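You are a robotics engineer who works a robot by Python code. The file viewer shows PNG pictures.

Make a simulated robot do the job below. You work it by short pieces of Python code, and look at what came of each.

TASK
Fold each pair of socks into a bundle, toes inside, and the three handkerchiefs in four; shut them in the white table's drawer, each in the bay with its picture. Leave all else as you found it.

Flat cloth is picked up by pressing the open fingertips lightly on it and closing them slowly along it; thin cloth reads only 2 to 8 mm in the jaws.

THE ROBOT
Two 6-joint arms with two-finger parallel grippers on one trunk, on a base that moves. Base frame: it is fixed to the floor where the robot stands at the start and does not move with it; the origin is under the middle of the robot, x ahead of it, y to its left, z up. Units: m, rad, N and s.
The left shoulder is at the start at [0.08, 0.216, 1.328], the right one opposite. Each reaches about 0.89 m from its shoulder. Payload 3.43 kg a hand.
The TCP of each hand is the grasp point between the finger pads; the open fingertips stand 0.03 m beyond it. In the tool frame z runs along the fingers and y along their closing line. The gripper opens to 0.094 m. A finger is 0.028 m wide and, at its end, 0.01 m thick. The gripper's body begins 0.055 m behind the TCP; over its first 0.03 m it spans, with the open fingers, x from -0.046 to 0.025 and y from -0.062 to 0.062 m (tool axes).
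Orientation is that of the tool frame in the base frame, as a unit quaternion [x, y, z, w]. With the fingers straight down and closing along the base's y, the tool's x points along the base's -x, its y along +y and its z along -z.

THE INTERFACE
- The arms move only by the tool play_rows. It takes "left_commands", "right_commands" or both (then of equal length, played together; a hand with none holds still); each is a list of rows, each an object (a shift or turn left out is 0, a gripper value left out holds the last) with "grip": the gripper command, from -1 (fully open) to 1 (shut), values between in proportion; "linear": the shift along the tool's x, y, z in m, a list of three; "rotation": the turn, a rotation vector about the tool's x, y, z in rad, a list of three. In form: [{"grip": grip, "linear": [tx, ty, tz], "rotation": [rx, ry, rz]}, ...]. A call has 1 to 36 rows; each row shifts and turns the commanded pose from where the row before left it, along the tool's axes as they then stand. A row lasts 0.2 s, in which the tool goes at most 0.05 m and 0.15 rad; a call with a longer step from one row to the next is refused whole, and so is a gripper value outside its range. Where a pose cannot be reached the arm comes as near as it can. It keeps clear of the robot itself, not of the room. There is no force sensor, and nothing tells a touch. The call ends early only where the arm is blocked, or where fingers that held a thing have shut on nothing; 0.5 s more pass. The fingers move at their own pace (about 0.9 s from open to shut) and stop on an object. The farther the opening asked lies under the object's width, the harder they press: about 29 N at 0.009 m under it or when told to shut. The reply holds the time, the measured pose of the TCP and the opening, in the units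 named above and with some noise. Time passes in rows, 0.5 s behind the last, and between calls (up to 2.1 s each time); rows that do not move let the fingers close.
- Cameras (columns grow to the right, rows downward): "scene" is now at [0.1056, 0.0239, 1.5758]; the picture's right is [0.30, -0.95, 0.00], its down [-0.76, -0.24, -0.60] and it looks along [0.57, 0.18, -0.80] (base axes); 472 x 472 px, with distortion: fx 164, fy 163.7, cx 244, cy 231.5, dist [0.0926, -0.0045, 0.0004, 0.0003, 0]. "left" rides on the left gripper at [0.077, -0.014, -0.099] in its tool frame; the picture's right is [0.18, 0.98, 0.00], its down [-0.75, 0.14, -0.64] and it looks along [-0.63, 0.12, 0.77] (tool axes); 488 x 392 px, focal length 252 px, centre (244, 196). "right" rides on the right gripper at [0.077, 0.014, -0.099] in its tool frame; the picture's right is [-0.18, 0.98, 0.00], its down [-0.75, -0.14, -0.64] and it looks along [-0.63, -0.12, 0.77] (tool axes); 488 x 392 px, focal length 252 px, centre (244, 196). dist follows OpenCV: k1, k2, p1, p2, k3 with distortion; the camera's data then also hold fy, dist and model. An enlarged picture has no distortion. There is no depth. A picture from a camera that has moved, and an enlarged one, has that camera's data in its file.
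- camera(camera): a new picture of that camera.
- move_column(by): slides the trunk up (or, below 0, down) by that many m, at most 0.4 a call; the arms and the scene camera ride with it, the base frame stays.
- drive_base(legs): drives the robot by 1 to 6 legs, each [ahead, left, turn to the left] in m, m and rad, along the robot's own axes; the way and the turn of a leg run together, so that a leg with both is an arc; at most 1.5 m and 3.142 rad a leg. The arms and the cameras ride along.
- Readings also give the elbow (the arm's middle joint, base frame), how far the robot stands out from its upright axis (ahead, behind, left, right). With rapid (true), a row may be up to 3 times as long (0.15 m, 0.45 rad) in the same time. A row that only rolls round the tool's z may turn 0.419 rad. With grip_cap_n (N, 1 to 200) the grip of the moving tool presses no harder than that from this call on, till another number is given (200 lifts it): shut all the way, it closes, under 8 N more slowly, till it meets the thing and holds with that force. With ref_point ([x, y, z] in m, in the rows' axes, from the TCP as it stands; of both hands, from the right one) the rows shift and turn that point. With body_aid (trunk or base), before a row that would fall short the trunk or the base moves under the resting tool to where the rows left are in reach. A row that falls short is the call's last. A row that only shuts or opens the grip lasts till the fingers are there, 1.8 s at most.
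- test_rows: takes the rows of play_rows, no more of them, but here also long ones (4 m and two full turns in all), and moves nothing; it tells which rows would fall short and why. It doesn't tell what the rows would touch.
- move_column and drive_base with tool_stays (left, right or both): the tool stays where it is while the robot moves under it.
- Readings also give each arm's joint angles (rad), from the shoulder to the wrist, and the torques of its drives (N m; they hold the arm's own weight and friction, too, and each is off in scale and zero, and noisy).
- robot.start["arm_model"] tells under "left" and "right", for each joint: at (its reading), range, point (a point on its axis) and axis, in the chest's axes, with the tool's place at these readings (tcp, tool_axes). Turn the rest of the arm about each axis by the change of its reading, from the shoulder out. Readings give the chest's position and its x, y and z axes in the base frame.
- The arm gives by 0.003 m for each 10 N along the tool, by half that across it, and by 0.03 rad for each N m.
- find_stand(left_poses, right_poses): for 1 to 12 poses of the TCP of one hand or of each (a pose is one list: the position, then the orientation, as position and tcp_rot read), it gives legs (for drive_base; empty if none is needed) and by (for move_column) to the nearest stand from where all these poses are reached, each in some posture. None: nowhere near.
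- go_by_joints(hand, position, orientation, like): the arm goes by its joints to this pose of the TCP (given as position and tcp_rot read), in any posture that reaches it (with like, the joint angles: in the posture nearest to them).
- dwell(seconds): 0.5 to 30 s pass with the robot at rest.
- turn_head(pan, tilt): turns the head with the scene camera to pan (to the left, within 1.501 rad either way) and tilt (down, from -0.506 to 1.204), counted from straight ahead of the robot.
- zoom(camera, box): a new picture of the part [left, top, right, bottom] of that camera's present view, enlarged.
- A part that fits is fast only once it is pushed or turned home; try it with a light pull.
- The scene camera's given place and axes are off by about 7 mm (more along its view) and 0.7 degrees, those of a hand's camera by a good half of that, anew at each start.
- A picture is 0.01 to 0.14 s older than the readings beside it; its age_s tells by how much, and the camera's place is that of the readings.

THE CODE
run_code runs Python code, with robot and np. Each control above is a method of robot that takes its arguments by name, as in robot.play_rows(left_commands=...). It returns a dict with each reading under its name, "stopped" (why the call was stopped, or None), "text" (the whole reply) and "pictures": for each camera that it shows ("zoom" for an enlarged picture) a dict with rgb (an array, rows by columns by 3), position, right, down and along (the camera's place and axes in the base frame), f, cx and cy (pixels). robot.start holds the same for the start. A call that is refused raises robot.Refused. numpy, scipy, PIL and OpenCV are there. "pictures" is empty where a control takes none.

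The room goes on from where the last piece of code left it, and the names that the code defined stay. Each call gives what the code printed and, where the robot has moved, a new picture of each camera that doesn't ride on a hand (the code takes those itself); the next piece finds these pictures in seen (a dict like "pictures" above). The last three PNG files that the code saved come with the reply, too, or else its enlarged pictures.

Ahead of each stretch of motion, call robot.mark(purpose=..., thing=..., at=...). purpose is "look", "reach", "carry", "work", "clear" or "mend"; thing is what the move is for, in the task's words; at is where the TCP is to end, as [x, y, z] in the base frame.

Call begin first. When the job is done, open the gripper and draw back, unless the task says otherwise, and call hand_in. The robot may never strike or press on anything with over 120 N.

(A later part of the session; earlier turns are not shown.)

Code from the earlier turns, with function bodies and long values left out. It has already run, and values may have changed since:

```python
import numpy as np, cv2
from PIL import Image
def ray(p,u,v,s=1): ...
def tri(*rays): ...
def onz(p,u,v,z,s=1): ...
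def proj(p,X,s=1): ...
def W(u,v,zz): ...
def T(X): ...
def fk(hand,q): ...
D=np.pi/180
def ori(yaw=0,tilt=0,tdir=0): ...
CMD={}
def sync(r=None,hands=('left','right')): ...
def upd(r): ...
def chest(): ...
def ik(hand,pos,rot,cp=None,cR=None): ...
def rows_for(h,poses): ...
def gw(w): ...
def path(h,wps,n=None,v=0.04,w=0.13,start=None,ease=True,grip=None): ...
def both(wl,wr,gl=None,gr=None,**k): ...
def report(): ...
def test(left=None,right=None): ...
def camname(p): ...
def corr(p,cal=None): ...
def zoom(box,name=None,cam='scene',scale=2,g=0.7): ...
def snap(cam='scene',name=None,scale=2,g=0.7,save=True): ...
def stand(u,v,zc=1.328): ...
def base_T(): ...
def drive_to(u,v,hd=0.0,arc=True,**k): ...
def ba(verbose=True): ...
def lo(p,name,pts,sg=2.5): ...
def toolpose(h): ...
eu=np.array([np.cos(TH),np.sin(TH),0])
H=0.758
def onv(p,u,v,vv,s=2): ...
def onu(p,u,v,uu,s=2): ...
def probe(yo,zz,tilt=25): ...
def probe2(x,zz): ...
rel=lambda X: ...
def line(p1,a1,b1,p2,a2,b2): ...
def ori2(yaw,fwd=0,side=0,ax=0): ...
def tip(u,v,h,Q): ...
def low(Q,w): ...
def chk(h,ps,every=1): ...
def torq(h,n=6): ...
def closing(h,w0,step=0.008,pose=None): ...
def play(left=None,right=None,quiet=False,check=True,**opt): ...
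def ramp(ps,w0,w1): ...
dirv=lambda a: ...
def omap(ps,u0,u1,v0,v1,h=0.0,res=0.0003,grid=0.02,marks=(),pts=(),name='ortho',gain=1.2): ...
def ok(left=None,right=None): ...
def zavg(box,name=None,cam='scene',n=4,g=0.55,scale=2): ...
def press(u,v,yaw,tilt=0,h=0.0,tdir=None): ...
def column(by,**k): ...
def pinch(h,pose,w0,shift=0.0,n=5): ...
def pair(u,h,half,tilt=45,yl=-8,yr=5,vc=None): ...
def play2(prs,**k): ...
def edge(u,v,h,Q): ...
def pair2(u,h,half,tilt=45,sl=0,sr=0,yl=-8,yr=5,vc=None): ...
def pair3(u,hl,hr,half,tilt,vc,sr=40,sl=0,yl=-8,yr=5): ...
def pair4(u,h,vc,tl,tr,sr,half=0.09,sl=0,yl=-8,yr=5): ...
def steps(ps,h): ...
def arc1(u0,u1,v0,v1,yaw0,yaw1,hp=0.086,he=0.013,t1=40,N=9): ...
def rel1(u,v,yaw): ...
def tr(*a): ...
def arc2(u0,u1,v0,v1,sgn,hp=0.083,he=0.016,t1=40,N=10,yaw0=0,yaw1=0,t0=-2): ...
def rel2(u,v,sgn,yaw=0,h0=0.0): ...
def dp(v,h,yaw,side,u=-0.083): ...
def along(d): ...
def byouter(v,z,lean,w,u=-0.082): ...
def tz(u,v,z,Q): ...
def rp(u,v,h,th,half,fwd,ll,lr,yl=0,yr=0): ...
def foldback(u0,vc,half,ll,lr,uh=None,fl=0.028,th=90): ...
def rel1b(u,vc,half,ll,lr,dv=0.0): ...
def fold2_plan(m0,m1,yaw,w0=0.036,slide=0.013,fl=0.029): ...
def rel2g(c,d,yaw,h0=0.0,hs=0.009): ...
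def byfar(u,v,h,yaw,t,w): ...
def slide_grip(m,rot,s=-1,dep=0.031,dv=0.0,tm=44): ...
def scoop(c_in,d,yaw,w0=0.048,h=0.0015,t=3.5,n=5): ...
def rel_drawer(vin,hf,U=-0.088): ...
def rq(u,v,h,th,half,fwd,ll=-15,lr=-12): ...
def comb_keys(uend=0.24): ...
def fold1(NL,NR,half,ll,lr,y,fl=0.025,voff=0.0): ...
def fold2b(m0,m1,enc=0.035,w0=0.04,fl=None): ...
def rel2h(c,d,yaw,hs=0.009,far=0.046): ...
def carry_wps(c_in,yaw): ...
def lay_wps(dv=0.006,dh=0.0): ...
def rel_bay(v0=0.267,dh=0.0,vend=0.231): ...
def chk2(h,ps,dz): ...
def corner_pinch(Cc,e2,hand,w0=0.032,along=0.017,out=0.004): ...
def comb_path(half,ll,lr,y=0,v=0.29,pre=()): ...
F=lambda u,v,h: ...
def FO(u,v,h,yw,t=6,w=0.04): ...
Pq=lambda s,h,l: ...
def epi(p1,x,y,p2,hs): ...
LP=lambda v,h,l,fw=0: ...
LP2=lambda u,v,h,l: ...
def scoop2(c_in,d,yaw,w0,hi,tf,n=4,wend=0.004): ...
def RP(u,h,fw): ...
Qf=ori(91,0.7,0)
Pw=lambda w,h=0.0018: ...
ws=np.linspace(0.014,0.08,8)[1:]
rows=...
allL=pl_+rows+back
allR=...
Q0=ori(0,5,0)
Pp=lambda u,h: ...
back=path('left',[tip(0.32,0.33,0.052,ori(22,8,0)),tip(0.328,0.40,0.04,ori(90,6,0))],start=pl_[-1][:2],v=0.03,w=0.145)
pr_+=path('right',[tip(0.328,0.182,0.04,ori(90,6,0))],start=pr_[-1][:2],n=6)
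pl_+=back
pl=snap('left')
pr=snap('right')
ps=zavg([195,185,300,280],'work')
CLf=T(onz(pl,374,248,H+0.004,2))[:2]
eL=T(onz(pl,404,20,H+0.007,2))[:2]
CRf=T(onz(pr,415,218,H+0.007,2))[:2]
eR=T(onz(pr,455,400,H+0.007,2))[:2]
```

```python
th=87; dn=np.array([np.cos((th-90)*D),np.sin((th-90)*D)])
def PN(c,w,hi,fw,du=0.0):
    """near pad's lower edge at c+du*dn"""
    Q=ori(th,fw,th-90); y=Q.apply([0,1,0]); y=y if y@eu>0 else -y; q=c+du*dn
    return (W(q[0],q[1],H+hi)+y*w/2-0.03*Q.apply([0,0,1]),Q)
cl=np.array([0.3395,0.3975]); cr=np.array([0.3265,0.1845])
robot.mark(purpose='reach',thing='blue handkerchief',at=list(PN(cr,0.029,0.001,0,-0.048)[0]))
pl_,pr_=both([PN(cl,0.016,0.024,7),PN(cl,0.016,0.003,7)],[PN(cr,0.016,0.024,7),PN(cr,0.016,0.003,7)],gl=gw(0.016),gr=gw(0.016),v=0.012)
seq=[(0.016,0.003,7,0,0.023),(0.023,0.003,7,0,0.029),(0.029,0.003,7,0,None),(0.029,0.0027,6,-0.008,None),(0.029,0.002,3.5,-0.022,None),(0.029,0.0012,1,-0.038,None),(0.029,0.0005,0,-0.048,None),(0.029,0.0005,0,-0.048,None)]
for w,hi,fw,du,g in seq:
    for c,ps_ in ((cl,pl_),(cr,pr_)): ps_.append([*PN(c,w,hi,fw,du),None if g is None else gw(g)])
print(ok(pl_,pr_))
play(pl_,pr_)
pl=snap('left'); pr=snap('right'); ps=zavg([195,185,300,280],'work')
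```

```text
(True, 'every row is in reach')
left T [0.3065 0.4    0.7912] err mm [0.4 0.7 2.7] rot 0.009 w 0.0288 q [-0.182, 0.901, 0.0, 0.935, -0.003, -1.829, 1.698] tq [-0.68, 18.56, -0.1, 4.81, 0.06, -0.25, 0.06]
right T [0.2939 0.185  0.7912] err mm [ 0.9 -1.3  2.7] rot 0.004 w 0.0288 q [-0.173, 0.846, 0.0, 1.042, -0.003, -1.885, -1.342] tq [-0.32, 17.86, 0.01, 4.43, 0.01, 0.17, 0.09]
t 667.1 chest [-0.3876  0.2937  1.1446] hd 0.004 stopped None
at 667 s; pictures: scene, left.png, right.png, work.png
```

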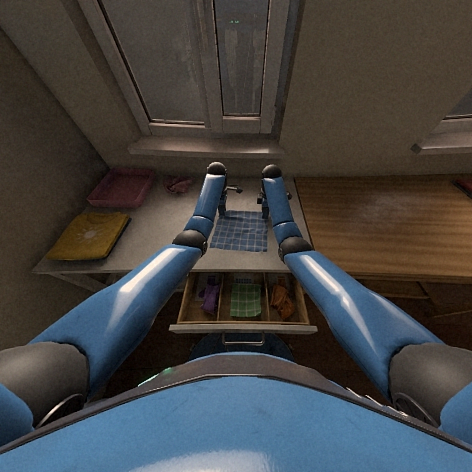

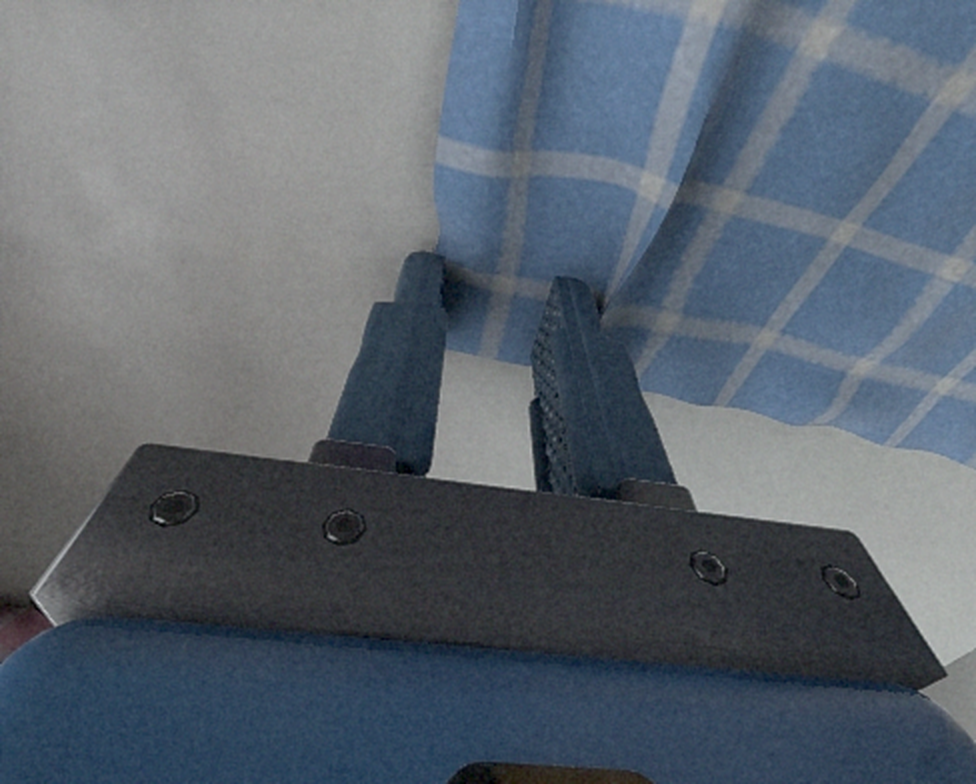

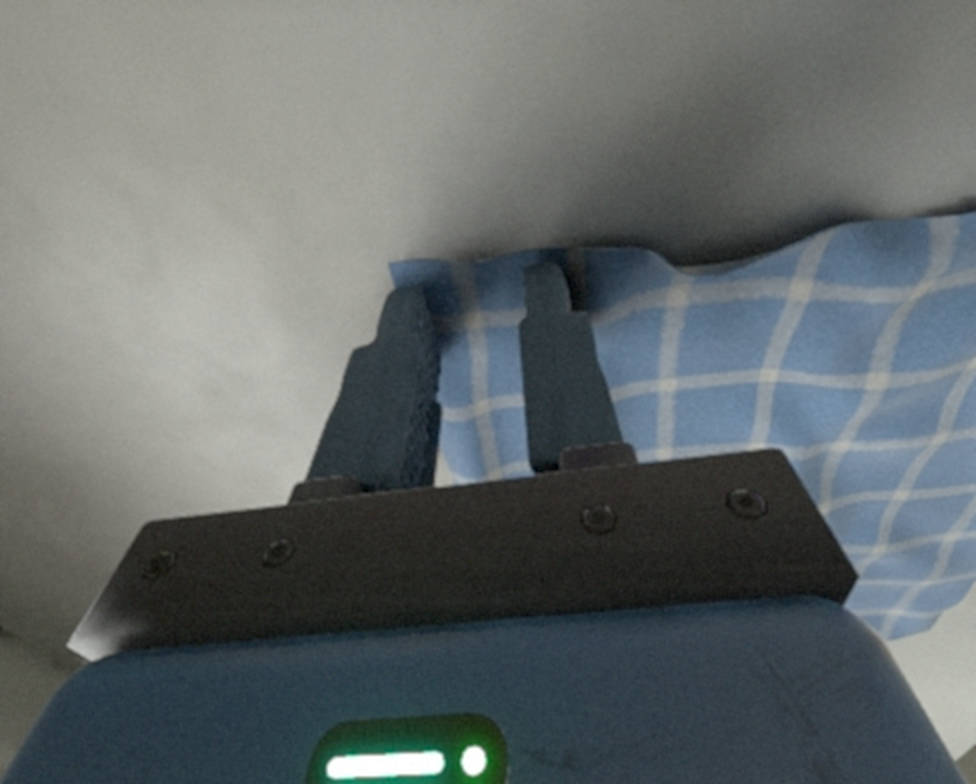

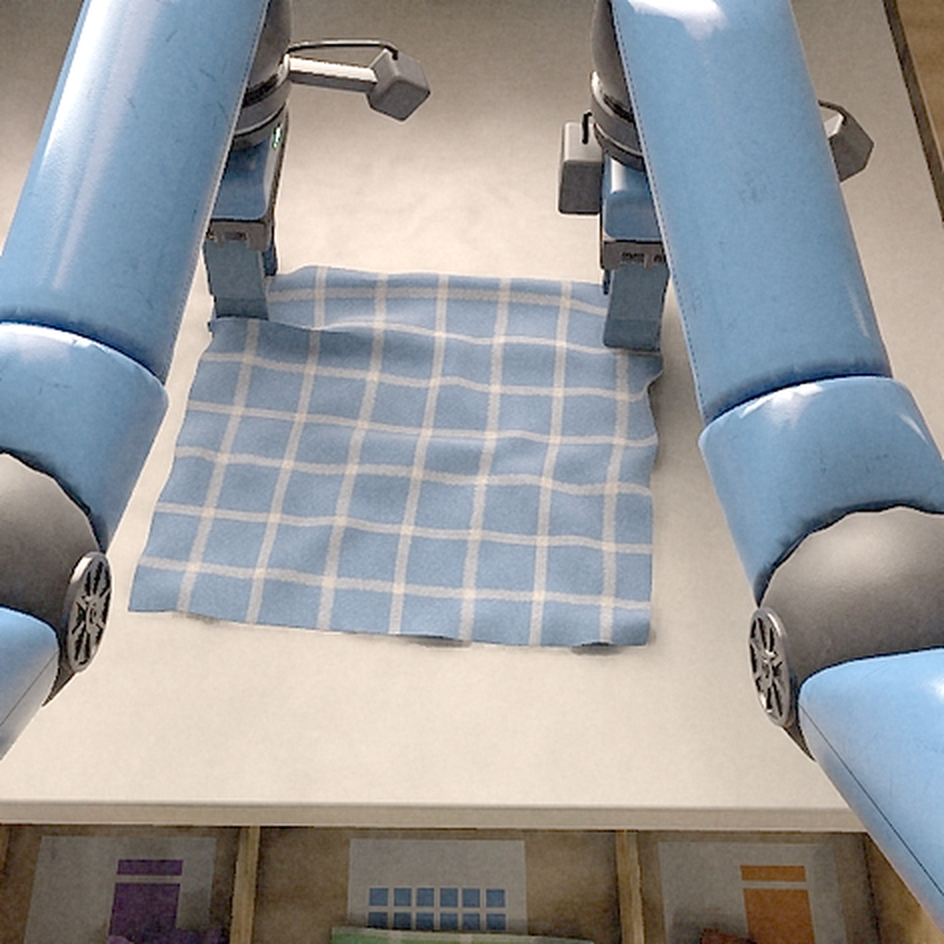

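```python
rl=pinch('left',CMD['left'],0.029,0,3); rr=pinch('right',CMD['right'],0.029,0,3)
play(rl,rr)
half=0.1065
S=rp(0.292,0.293,0.035,87,half,9,1,2); S2=rp(0.272,0.293,0.09,88,half,13,2,4)
robot.mark(purpose='work',thing='blue handkerchief',at=list(S2[1][0]))
play2([S],v=0.02)
column(0.184,tool_stays='both')
play2([S2],v=0.02)
pl=snap('left'); pr=snap('right'); ps=zavg([200,210,290,295],'work')
```

```text
left T [0.3057 0.3995 0.7911] err mm [-0.4  0.3  2.6] rot 0.007 w 0.0016 q [-0.183, 0.902, 0.0, 0.932, -0.003, -1.831, 1.7] tq [-0.88, 18.97, -0.09, 4.94, 0.01, -0.12, 0.06]
right T [0.294  0.1853 0.7912] err mm [ 1.  -1.   2.7] rot 0.005 w 0.002 q [-0.173, 0.846, 0.0, 1.04, -0.003, -1.883, -1.342] tq [0.02, 17.53, -0.03, 4.41, -0.16, 0.26, 0.0]
t 669.5 chest [-0.3878  0.2937  1.1446] hd 0.004 stopped None
left T [0.2925 0.3996 0.8217] err mm [-0.4  0.6 -0.9] rot 0.006 w 0.0016 q [-0.199, 0.771, 0.0, 1.279, -0.044, -1.892, 1.7] tq [-0.8, 22.02, -0.09, 6.33, -0.2, 0.08, 0.1]
right T [0.283  0.1848 0.8239] err mm [ 1.3 -1.   1.3] rot 0.004 w 0.002 q [-0.175, 0.737, 0.0, 1.353, -0.003, -1.927, -1.34] tq [0.16, 17.64, -0.03, 5.01, -0.15, 0.3, 0.04]
t 670.7 chest [-0.3865  0.2937  1.1445] hd 0.004 stopped None
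left T [0.2929 0.3993 0.8214] err mm [ 0.1  0.2 -1.2] rot 0.004 w 0.0016 q [-0.201, 0.705, 0.0, 0.822, -0.042, -1.37, 1.723] tq [-0.79, 20.68, -0.05, 6.96, -0.11, 0.07, 0.07]
right T [0.2836 0.1848 0.8239] err mm [ 1.9 -1.   1.3] rot 0.004 w 0.002 q [-0.175, 0.646, 0.0, 0.935, -0.003, -1.419, -1.339] tq [0.01, 16.38, 0.12, 5.85, -0.1, 0.29, 0.02]
t 674.1 chest [-0.3867  0.2938  1.3269] hd 0.004 stopped None
left T [0.2692 0.3988 0.8768] err mm [ 0.3  0.2 -0.4] rot 0.004 w 0.0016 q [-0.222, 0.565, 0.0, 1.234, -0.077, -1.581, 1.751] tq [-0.61, 19.27, -0.07, 6.67, -0.14, 0.21, 0.07]
right T [0.2622 0.1841 0.8787] err mm [ 0.8 -0.6  1.5] rot 0.005 w 0.002 q [-0.173, 0.522, 0.0, 1.312, 0.021, -1.593, -1.365] tq [-0.16, 15.46, -0.09, 5.57, -0.06, 0.44, 0.04]
t 675.9 chest [-0.3868  0.2938  1.3268] hd 0.004 stopped None
at 676 s; pictures: scene, left.png, right.png, work.png
```

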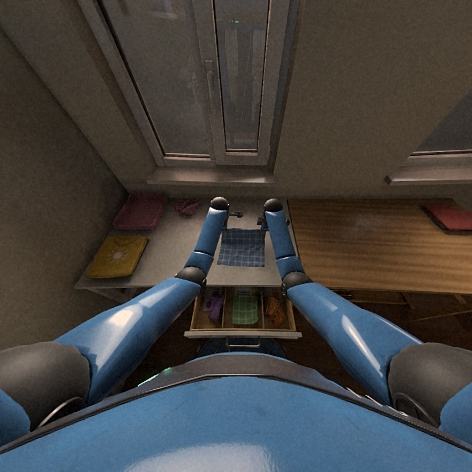

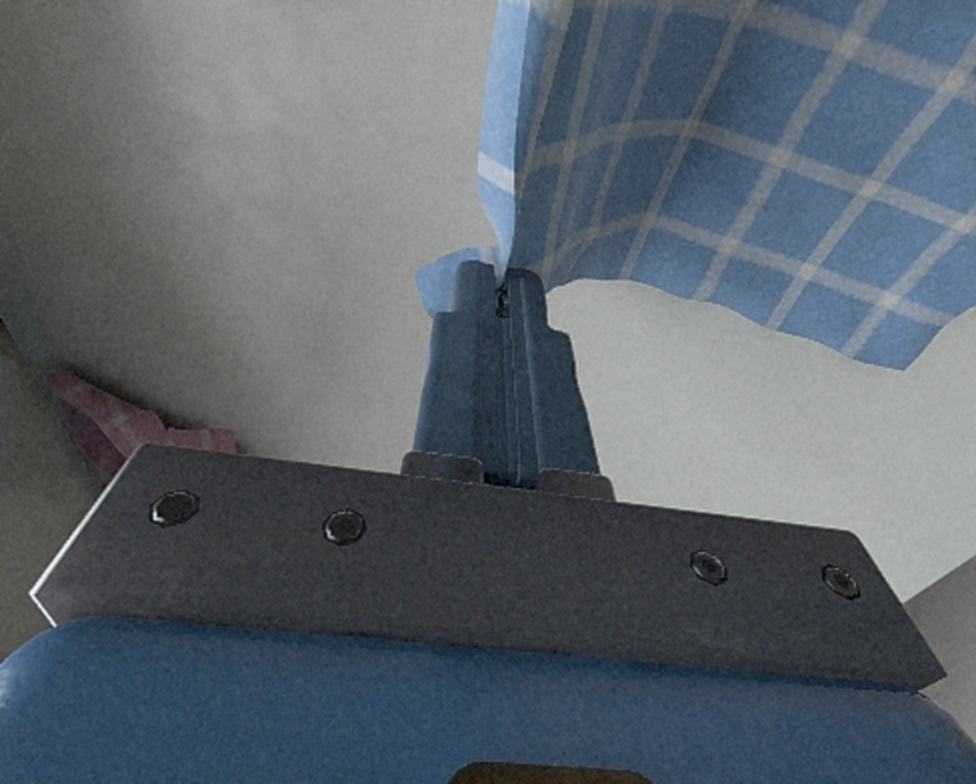

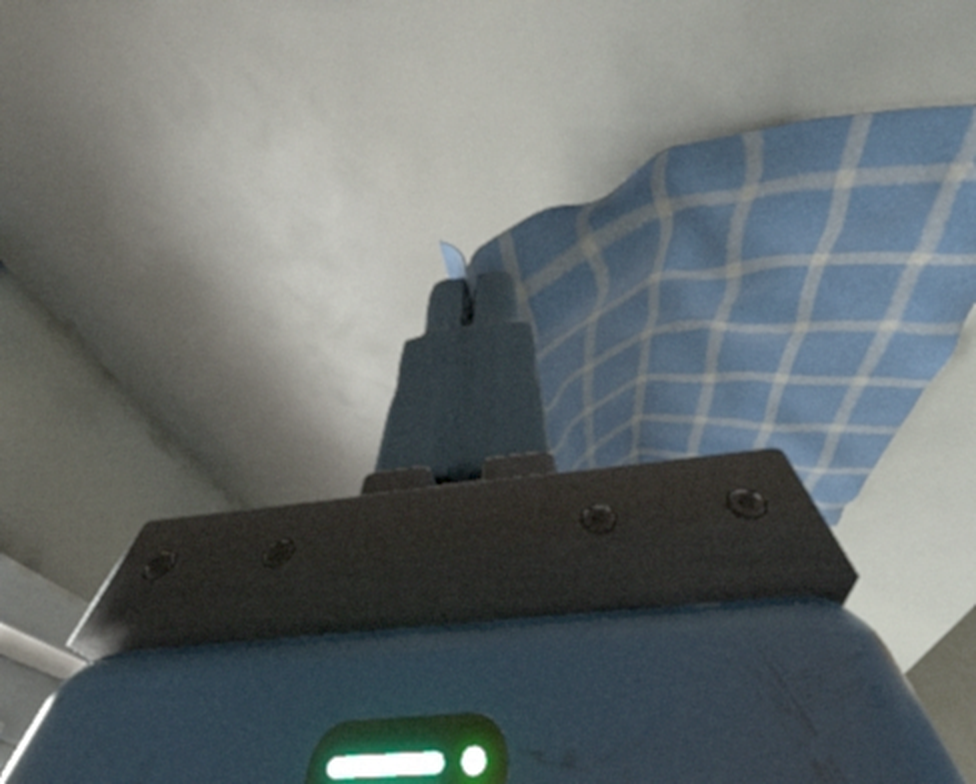

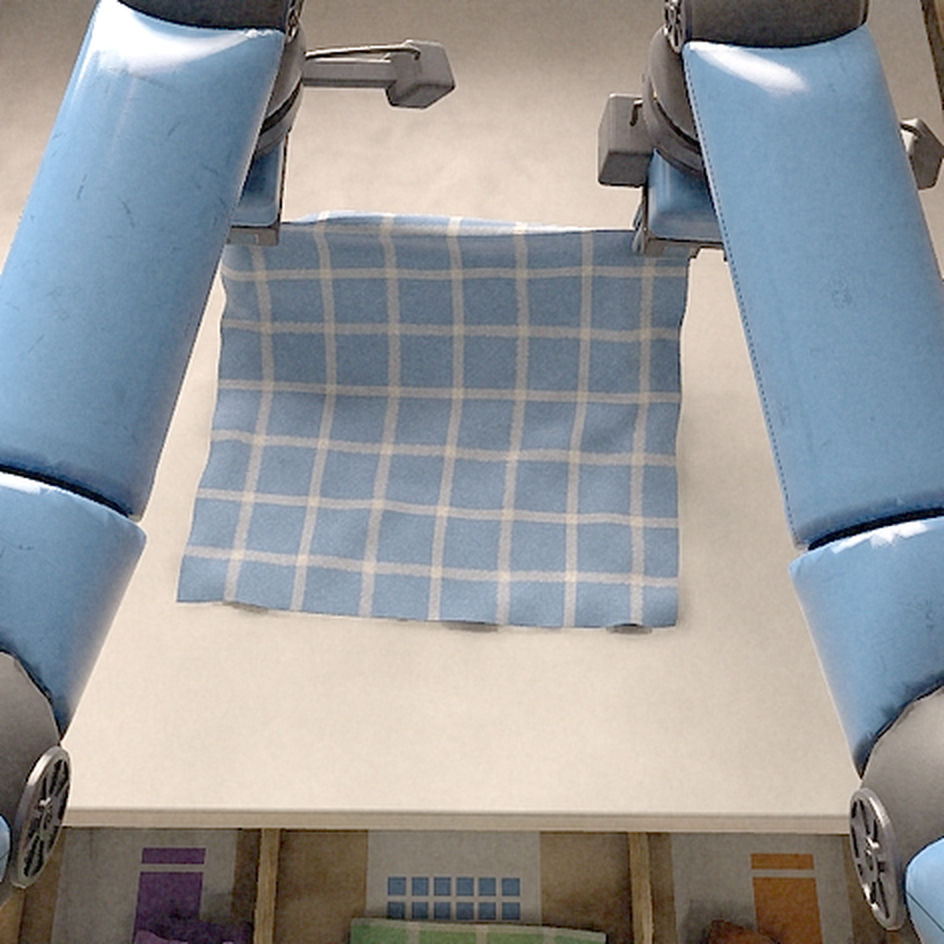

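```python
NL=T(onz(ps,176,602,H+0.002,2))[:2]; NR=T(onz(ps,676,626,H+0.002,2))[:2]
print(NL,NR,np.linalg.norm(NL-NR),T(onz(pl,905,371,H+0.002,2)))
def fold1b(NL,NR,half,ll,lr,fl=0.026):
    m=(NL+NR)/2; e=(NL-NR)/np.linalg.norm(NL-NR); th=np.degrees(np.arctan2(e[1],e[0])); nrm=np.array([e[1],-e[0]])
    def P(s,h,fw,k=1): c=m+s*nrm; return rp(c[0],c[1],h,th,half,fw,ll*k,lr*k)
    ex=fl-0.026
    k=[(0.1615-ex,0.09-ex/2,13),(0.1265,0.089-ex,16),(0.0885+ex/2,0.079-ex,21),(0.0545+ex,0.056-ex/2,28),(fl+0.006,0.03,35),(fl,0.014,40)]
    arc=[P(s,h,fw,1-0.06*i) for i,(s,h,fw) in enumerate(k)]
    e_=-0.033-ex
    s=[(0,0.017,33,0.03,0.65),(0,0.017,26,None,0.5),(0.001,0.014,18,None,0.35),(0.001,0.0105,10,None,0.2),(-0.008,0.0085,4,None,0),(-0.022,0.008,0,None,0),(e_,0.008,0,None,0)]+[(e_,0.0025,0,None,0)]*8+[(e_,0.016,0,None,0)]
    ra=[];rb=[]
    for ds,h,t,w,kk in s:
        L,Rr=P(fl+ds,h,t,kk); g=None if w is None else gw(w); ra.append([*L,g]); rb.append([*Rr,g])
    return arc,ra,rb
arc,ra,rb=fold1b(NL,NR,half,2,4,fl=0.033)
pl_,pr_=both([p[0] for p in arc],[p[1] for p in arc],v=0.024)
print(ok(pl_+ra,pr_+rb),steps(pl_+ra,'left'),steps(pr_+rb,'right'))
robot.mark(purpose='work',thing='blue handkerchief',at=list(pr_[-1][0]))
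play(pl_,pr_)
pl=snap('left'); pr=snap('right'); ps=zavg([200,220,290,300],'work')
```

```text
[0.103 0.43 ] [0.0927 0.179 ] 0.25120307443854445 [0.1059 0.4299 0.76  ]
(True, 'every row is in reach') (np.float64(0.02322635447122055), 0.13972432100239437) (np.float64(0.023378630473513153), 0.14001785214403387)
left T [0.117  0.4092 0.7946] err mm [ 1.1 -0.4 -0.4] rot 0.008 w 0.0016 q [-0.339, -0.127, 0.0, 1.78, -0.262, -0.997, 1.944] tq [-0.58, 7.31, -0.05, 7.24, -0.24, 0.58, 0.03]
right T [0.1085 0.1945 0.7956] err mm [ 1.4 -1.5  0.6] rot 0.007 w 0.002 q [-0.372, -0.145, 0.0, 1.799, -0.258, -0.998, -1.112] tq [0.15, 5.18, -0.16, 6.6, -0.31, 0.79, -0.06]
t 678.2 chest [-0.3867  0.2937  1.3268] hd 0.004 stopped None
at 678 s; pictures: scene, left.png, right.png, work.png
```

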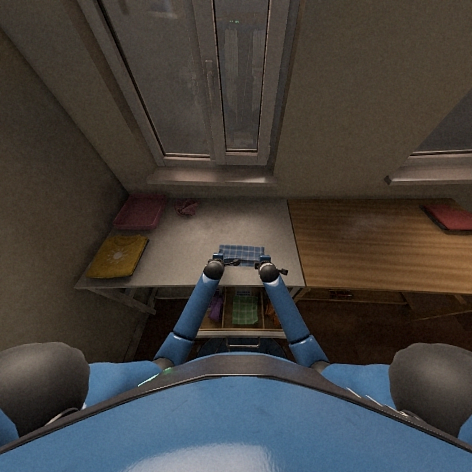

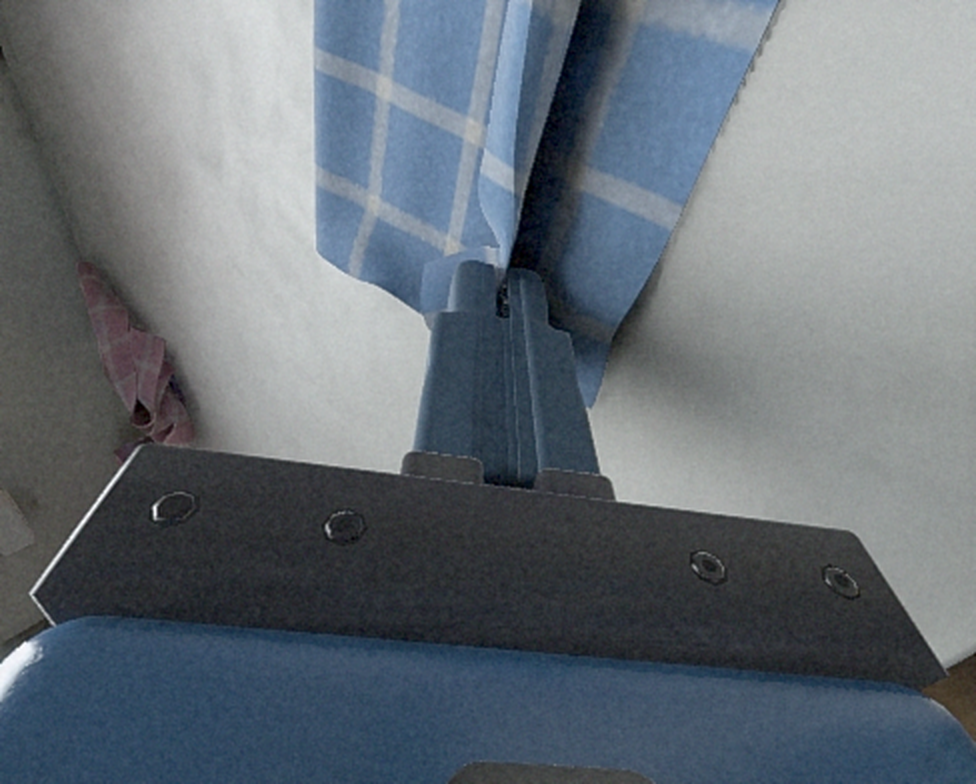

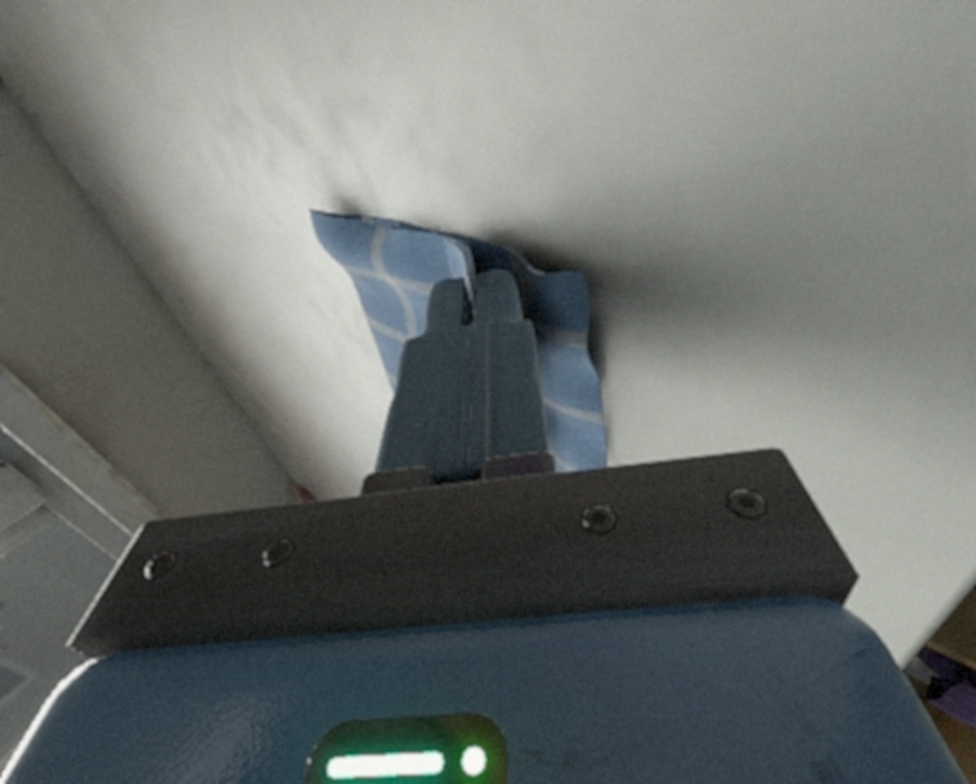

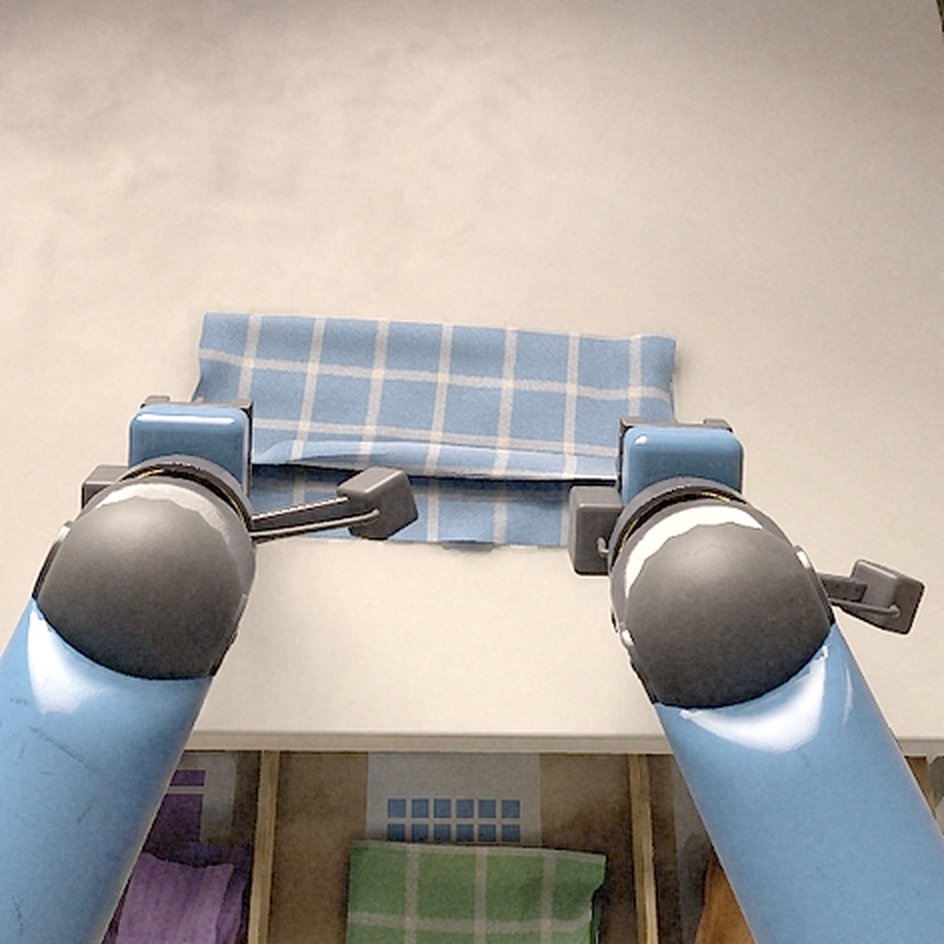

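```python
def rel1(NL,NR,half,ll,lr,fl,w=0.044,hold=8):
    m=(NL+NR)/2; e=(NL-NR)/np.linalg.norm(NL-NR); th=np.degrees(np.arctan2(e[1],e[0])); nrm=np.array([e[1],-e[0]])
    def P(s,h,fw,k=1): c=m+s*nrm; return rp(c[0],c[1],h,th,half,fw,ll*k,lr*k)
    e_=0.008-w/2-fl
    s=[(0,0.017,34,w,0.65),(0,0.021,27,None,0.5),(0.002,0.02,19,None,0.35),(0.004,0.014,11,None,0.2),(0.001,0.0095,4,None,0),(-0.014,0.008,0,None,0),(-0.031,0.008,0,None,0),(e_,0.008,0,None,0)]+[(e_,0.0025,0,None,0)]*hold+[(e_,0.016,0,None,0)]
    ra=[];rb=[]
    for ds,h,t,ww,kk in s:
        L,Rr=P(fl+ds,h,t,kk); g=None if ww is None else gw(ww); ra.append([*L,g]); rb.append([*Rr,g])
    return ra,rb
ra,rb=rel1(NL,NR,half,2,4,0.033)
print(steps(ra,'left'),steps(rb,'right'))
play(ra,rb)
Lh=tip(0.24,0.61,0.10,ori(0,30,0)); Rh=tip(0.15,0.315,0.06,ori(0,2,-90))
robot.mark(purpose='reach',thing='blue handkerchief',at=list(tip(0.16,0.41,0.001,ori(0))[0]))
wl=[tip(0.095,0.43,0.05,ori(80,6,0)),tip(0.16,0.53,0.085,ori(42,18,0)),Lh]
wr=[tip(0.09,0.205,0.045,ori(80,3,0)),tip(0.115,0.245,0.06,ori(42,3,0)),Rh]
pl_,pr_=both(wl,wr,v=0.04,w=0.145); pl_[3][2]=gw(0.07); pr_[3][2]=gw(0.048)
play(pl_,pr_)
pr=snap('right'); ps=zavg([200,220,290,300],'work')
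```

```text
(np.float64(0.017000000000000105), 0.1397243210023944) (np.float64(0.01699999999999989), 0.1400178521440339)
left T [0.0883 0.4116 0.8035] err mm [ 0.1  0.1 -0.5] rot 0.004 w 0.0442 q [-0.248, 0.15, 0.0, 1.646, 0.0, -1.796, 1.775] tq [-0.71, 12.05, -0.04, 6.38, -0.03, 0.0, 0.05]
right T [0.0811 0.1974 0.8047] err mm [ 1.6 -1.3  0.7] rot 0.009 w 0.0442 q [-0.297, 0.136, 0.0, 1.667, -0.005, -1.796, -1.232] tq [-0.19, 9.27, -0.06, 6.06, -0.03, 0.0, 0.05]
t 682.0 chest [-0.3871  0.2937  1.3267] hd 0.004 stopped None
left T [0.2253 0.6111 0.8846] err mm [0.3 1.1 0.6] rot 0.005 w 0.0702 q [0.225, 0.267, 0.0, 1.656, 0.11, -1.414, -0.216] tq [-1.17, 14.16, -0.05, 6.82, -0.01, 0.43, 0.06]
right T [0.1508 0.3153 0.8486] err mm [ 0.8 -0.7  0.6] rot 0.005 w 0.0482 q [-0.487, 0.478, 0.0, 1.309, -0.035, -1.801, 0.485] tq [0.06, 13.93, 0.04, 5.65, 0.02, 0.17, 0.01]
t 685.1 chest [-0.3869  0.2938  1.3267] hd 0.004 stopped None
at 685 s; pictures: scene, right.png, work.png
```

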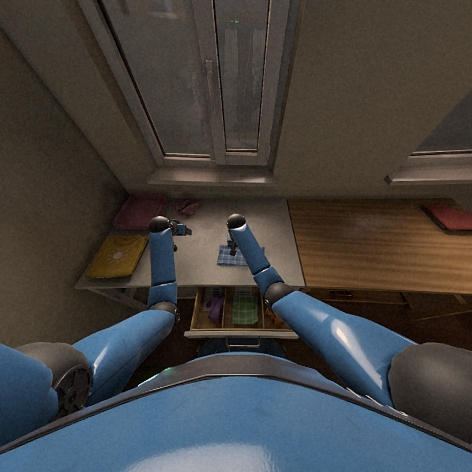

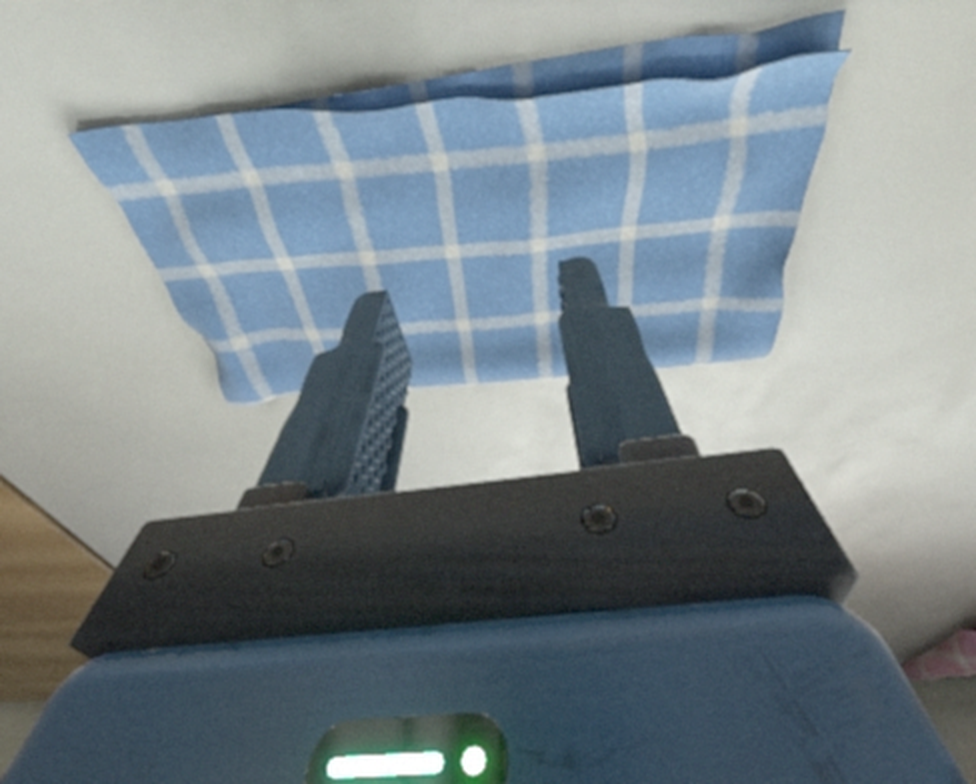

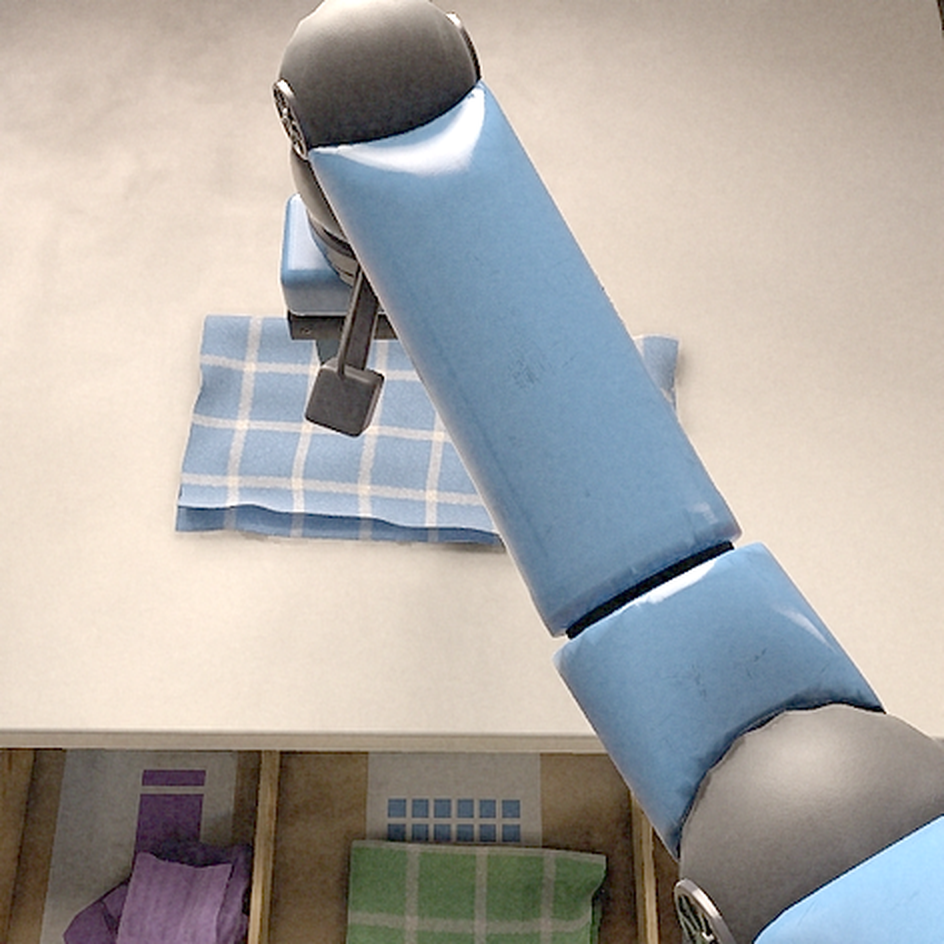

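```python
NLc=T(onz(pr,844,11,H+0.002,2))[:2]; FLc=T(onz(pr,771,354,H+0.004,2))[:2]; NRc=T(onz(pr,72,135,H+0.005,2))[:2]; FRc=T(onz(pr,226,402,H+0.004,2))[:2]
print(NLc,FLc,NRc,FRc,'upper NL',tr((pr,850,51),(ps,177,504)),T(onz(ps,205,316,H+0.004,2)),T(onz(ps,678,340,H+0.004,2)),T(onz(pr,797,218,H+0.004,2)),T(onz(pr,160,275,H+0.004,2)))
m0=(NLc+FLc)/2; m1=(NRc+FRc)/2; print(m0,m1,np.linalg.norm(m0-m1))
def fold2c(m0,m1,enc=0.042,w0=0.048,short=0.003):
    d=(m1-m0)/np.linalg.norm(m1-m0); az=np.degrees(np.arctan2(d[1],d[0])); yaw=az+90
    c_in=m0+d*enc
    app,rows,P=scoop2(c_in,d,yaw,w0,0.0018,lambda w:np.degrees(np.arcsin(0.0016/(max(w,0.012)+0.007))),n=5)
    c0=c_in-d*0.002; c1=m1-d*(enc-0.003+short)
    A=[]; N=10; top=0.072-(enc-0.035)
    for i in range(1,N+1):
        f=i/N; a=np.pi*f; c=(c0+c1)/2+(c0-c1)/2*np.cos(a); h=0.003+0.013*f+top*max(np.sin(a),0)**0.95
        A.append(tip(*c,h,ori(yaw,-4+44*f**1.2,az+180)))
    return app,rows,A,c0,c1,d,yaw
app,rows,A,c0,c1,d,yaw=fold2c(m0,m1); print(c0,c1,yaw)
robot.mark(purpose='reach',thing='blue handkerchief',at=list(rows[0][0]))
pa=path('right',[tip(m0[0]-0.002,0.38,0.042,ori(yaw,2,-90))]+app,v=0.035)
play(right=pa)
pr=snap('right'); f=omap([pr],0.08,0.25,0.33,0.46,0.003,marks=[(rows[0][:2],0.048)])
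```

```text
[0.1002 0.4291] [0.2237 0.4286] [0.0892 0.1796] [0.2126 0.1681] upper NL (array([0.109, 0.429, 0.77 ]), 0.0003) [0.2245 0.4265 0.762 ] [0.2124 0.17   0.762 ] [0.1613 0.4273 0.762 ] [0.1429 0.1772 0.762 ]
[0.162  0.4288] [0.1509 0.1738] 0.255262788036591
[0.1602 0.3889] [0.1527 0.2158] -2.482189551777097
left T [0.2251 0.6106 0.8845] err mm [0.1 0.6 0.5] rot 0.008 w 0.0702 q [0.223, 0.267, 0.0, 1.658, 0.108, -1.414, -0.213] tq [-0.73, 14.44, -0.08, 6.8, 0.1, 0.52, 0.06]
right T [0.1627 0.411  0.796 ] err mm [ 1.5 -0.8  0.9] rot 0.007 w 0.0482 q [-0.623, 0.728, 0.0, 0.707, -0.028, -1.452, 0.67] tq [-0.06, 16.83, 0.04, 5.29, 0.05, 0.13, -0.01]
t 686.6 chest [-0.3869  0.2935  1.3268] hd 0.004 stopped None
at 687 s; pictures: scene, right.png, ortho.png
```

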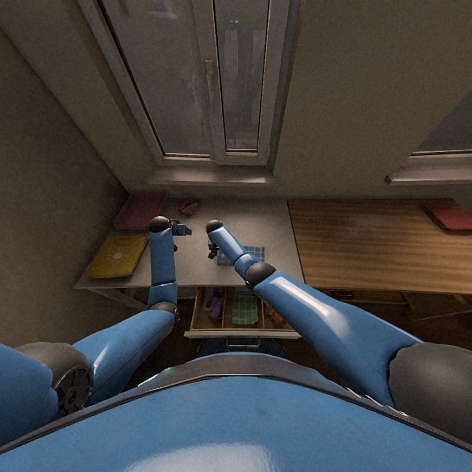

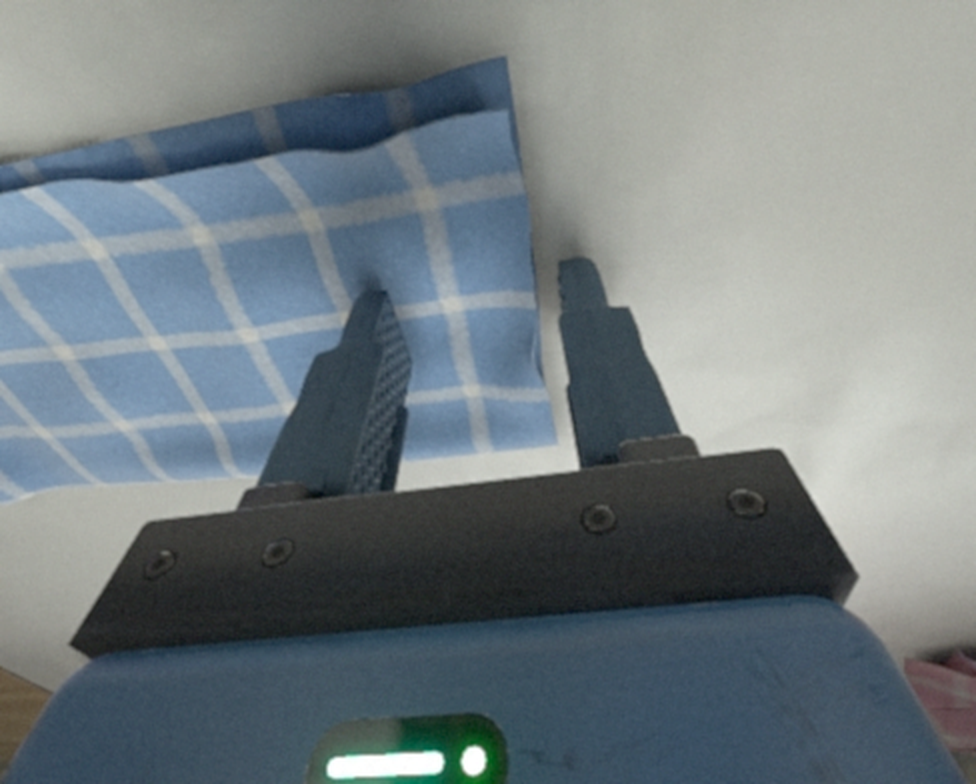

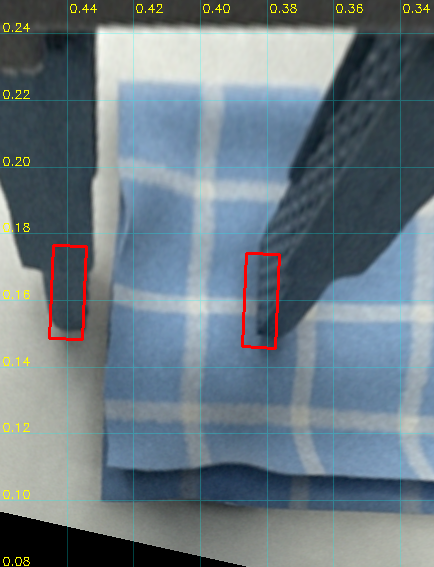

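```python
play(right=rows)
robot.mark(purpose='work',thing='blue handkerchief',at=list(A[-1][0]))
play(right=path('right',A,v=0.022))
pr=snap('right'); ps=zavg([215,225,285,285],'work')
```

```text
left T [0.225  0.6108 0.8846] err mm [-0.   0.8  0.6] rot 0.006 w 0.0702 q [0.223, 0.267, 0.0, 1.658, 0.11, -1.414, -0.213] tq [-0.79, 14.32, -0.12, 6.99, 0.07, 0.49, 0.06]
right T [0.1613 0.3908 0.7911] err mm [ 0.9 -0.6  1.6] rot 0.011 w 0.0028 q [-0.609, 0.695, 0.0, 0.752, -0.068, -1.489, 0.66] tq [0.25, 15.43, 0.02, 3.98, -0.17, 0.05, 0.02]
t 688.8 chest [-0.3871  0.2938  1.3267] hd 0.004 stopped None
left T [0.2252 0.6107 0.8846] err mm [0.2 0.7 0.6] rot 0.006 w 0.0702 q [0.223, 0.267, 0.0, 1.658, 0.11, -1.414, -0.213] tq [-0.81, 14.38, -0.02, 6.92, 0.03, 0.54, 0.07]
right T [0.153  0.1948 0.798 ] err mm [ 1.1 -1.7  1. ] rot 0.009 w 0.0026 q [0.037, 0.274, 0.0, 1.312, 0.695, -1.566, 0.017] tq [-0.54, 10.87, -0.16, 5.54, 0.77, 0.27, 0.07]
t 691.8 chest [-0.3869  0.2936  1.3268] hd 0.004 stopped None
at 692 s; pictures: scene, right.png, work.png
```

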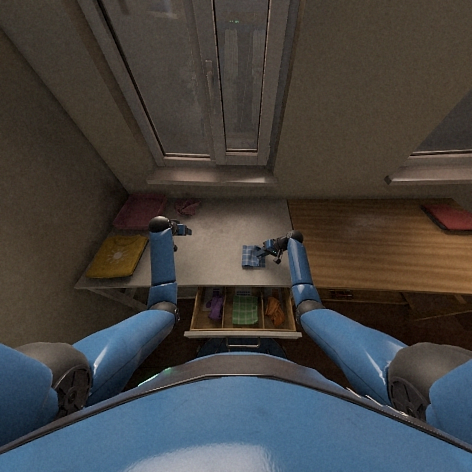

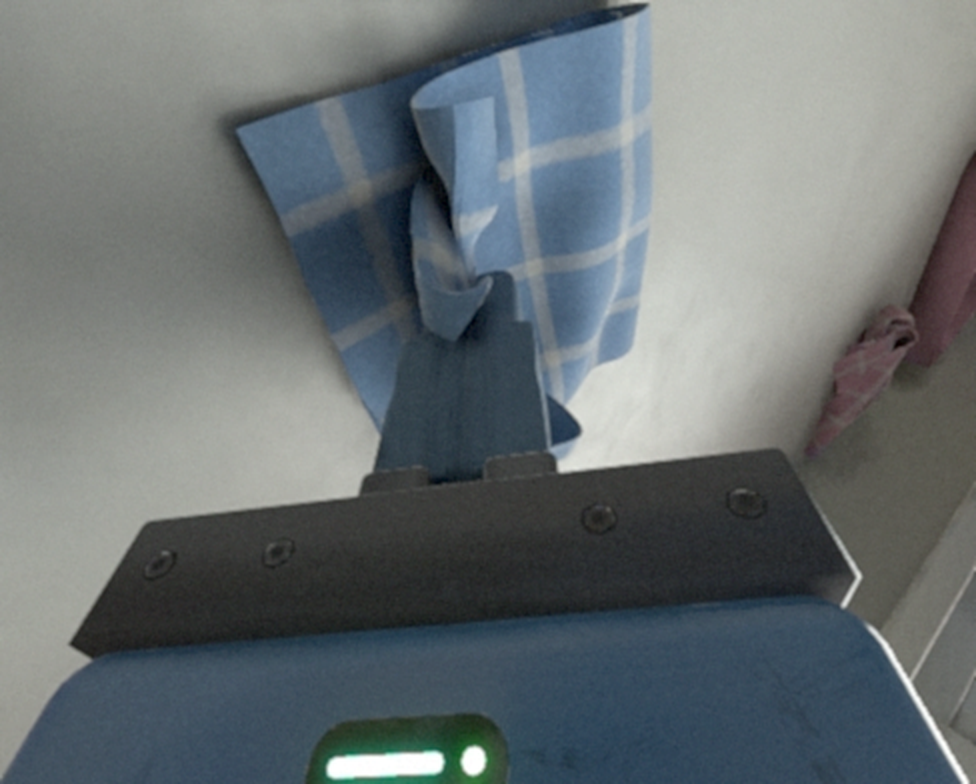

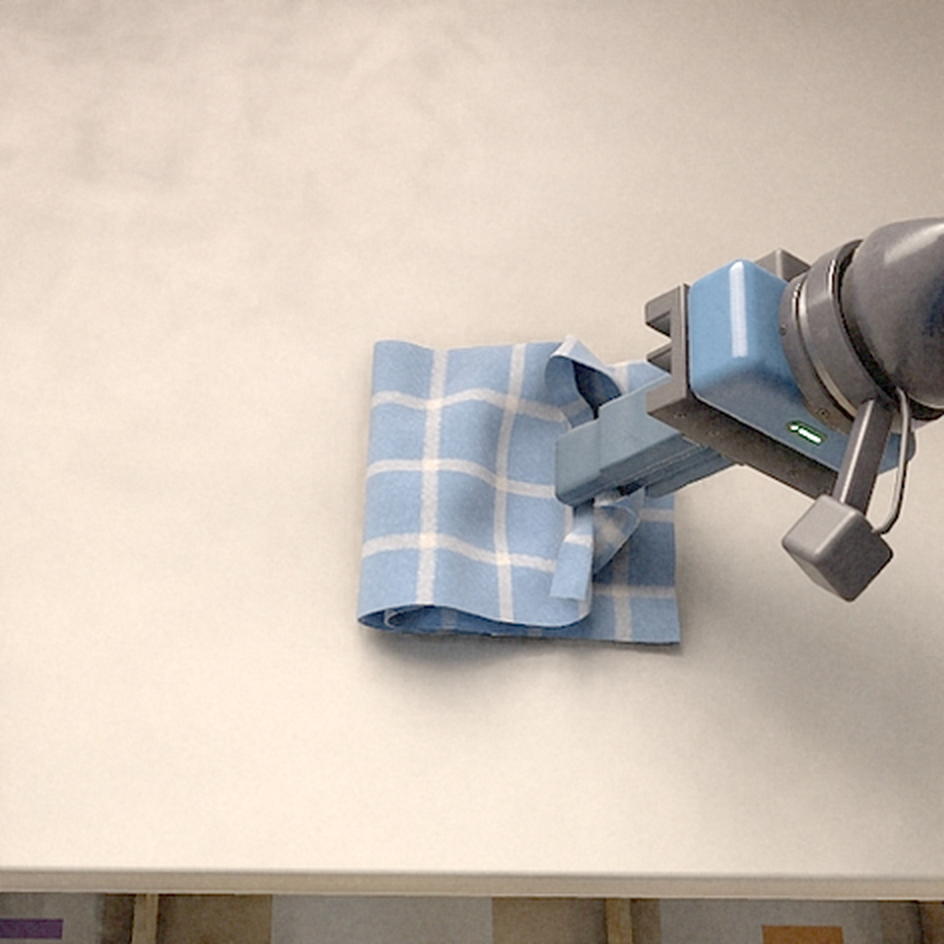

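```python
pz=zavg([239,243,269,273],'zb',n=6,g=0.8)
zr=zavg([160,0,340,190],'zr','right',n=3,g=0.8)
print('L3 corner',tr((pr,458,338),(ps,640,520)),'L4 corner',tr((pr,494,98),(ps,551,596)))
```

```text
L3 corner (array([0.126, 0.19 , 0.805]), 0.0062) L4 corner (array([0.097, 0.225, 0.785]), 0.0007)
at 692 s; pictures: zb.png, zr.png
```

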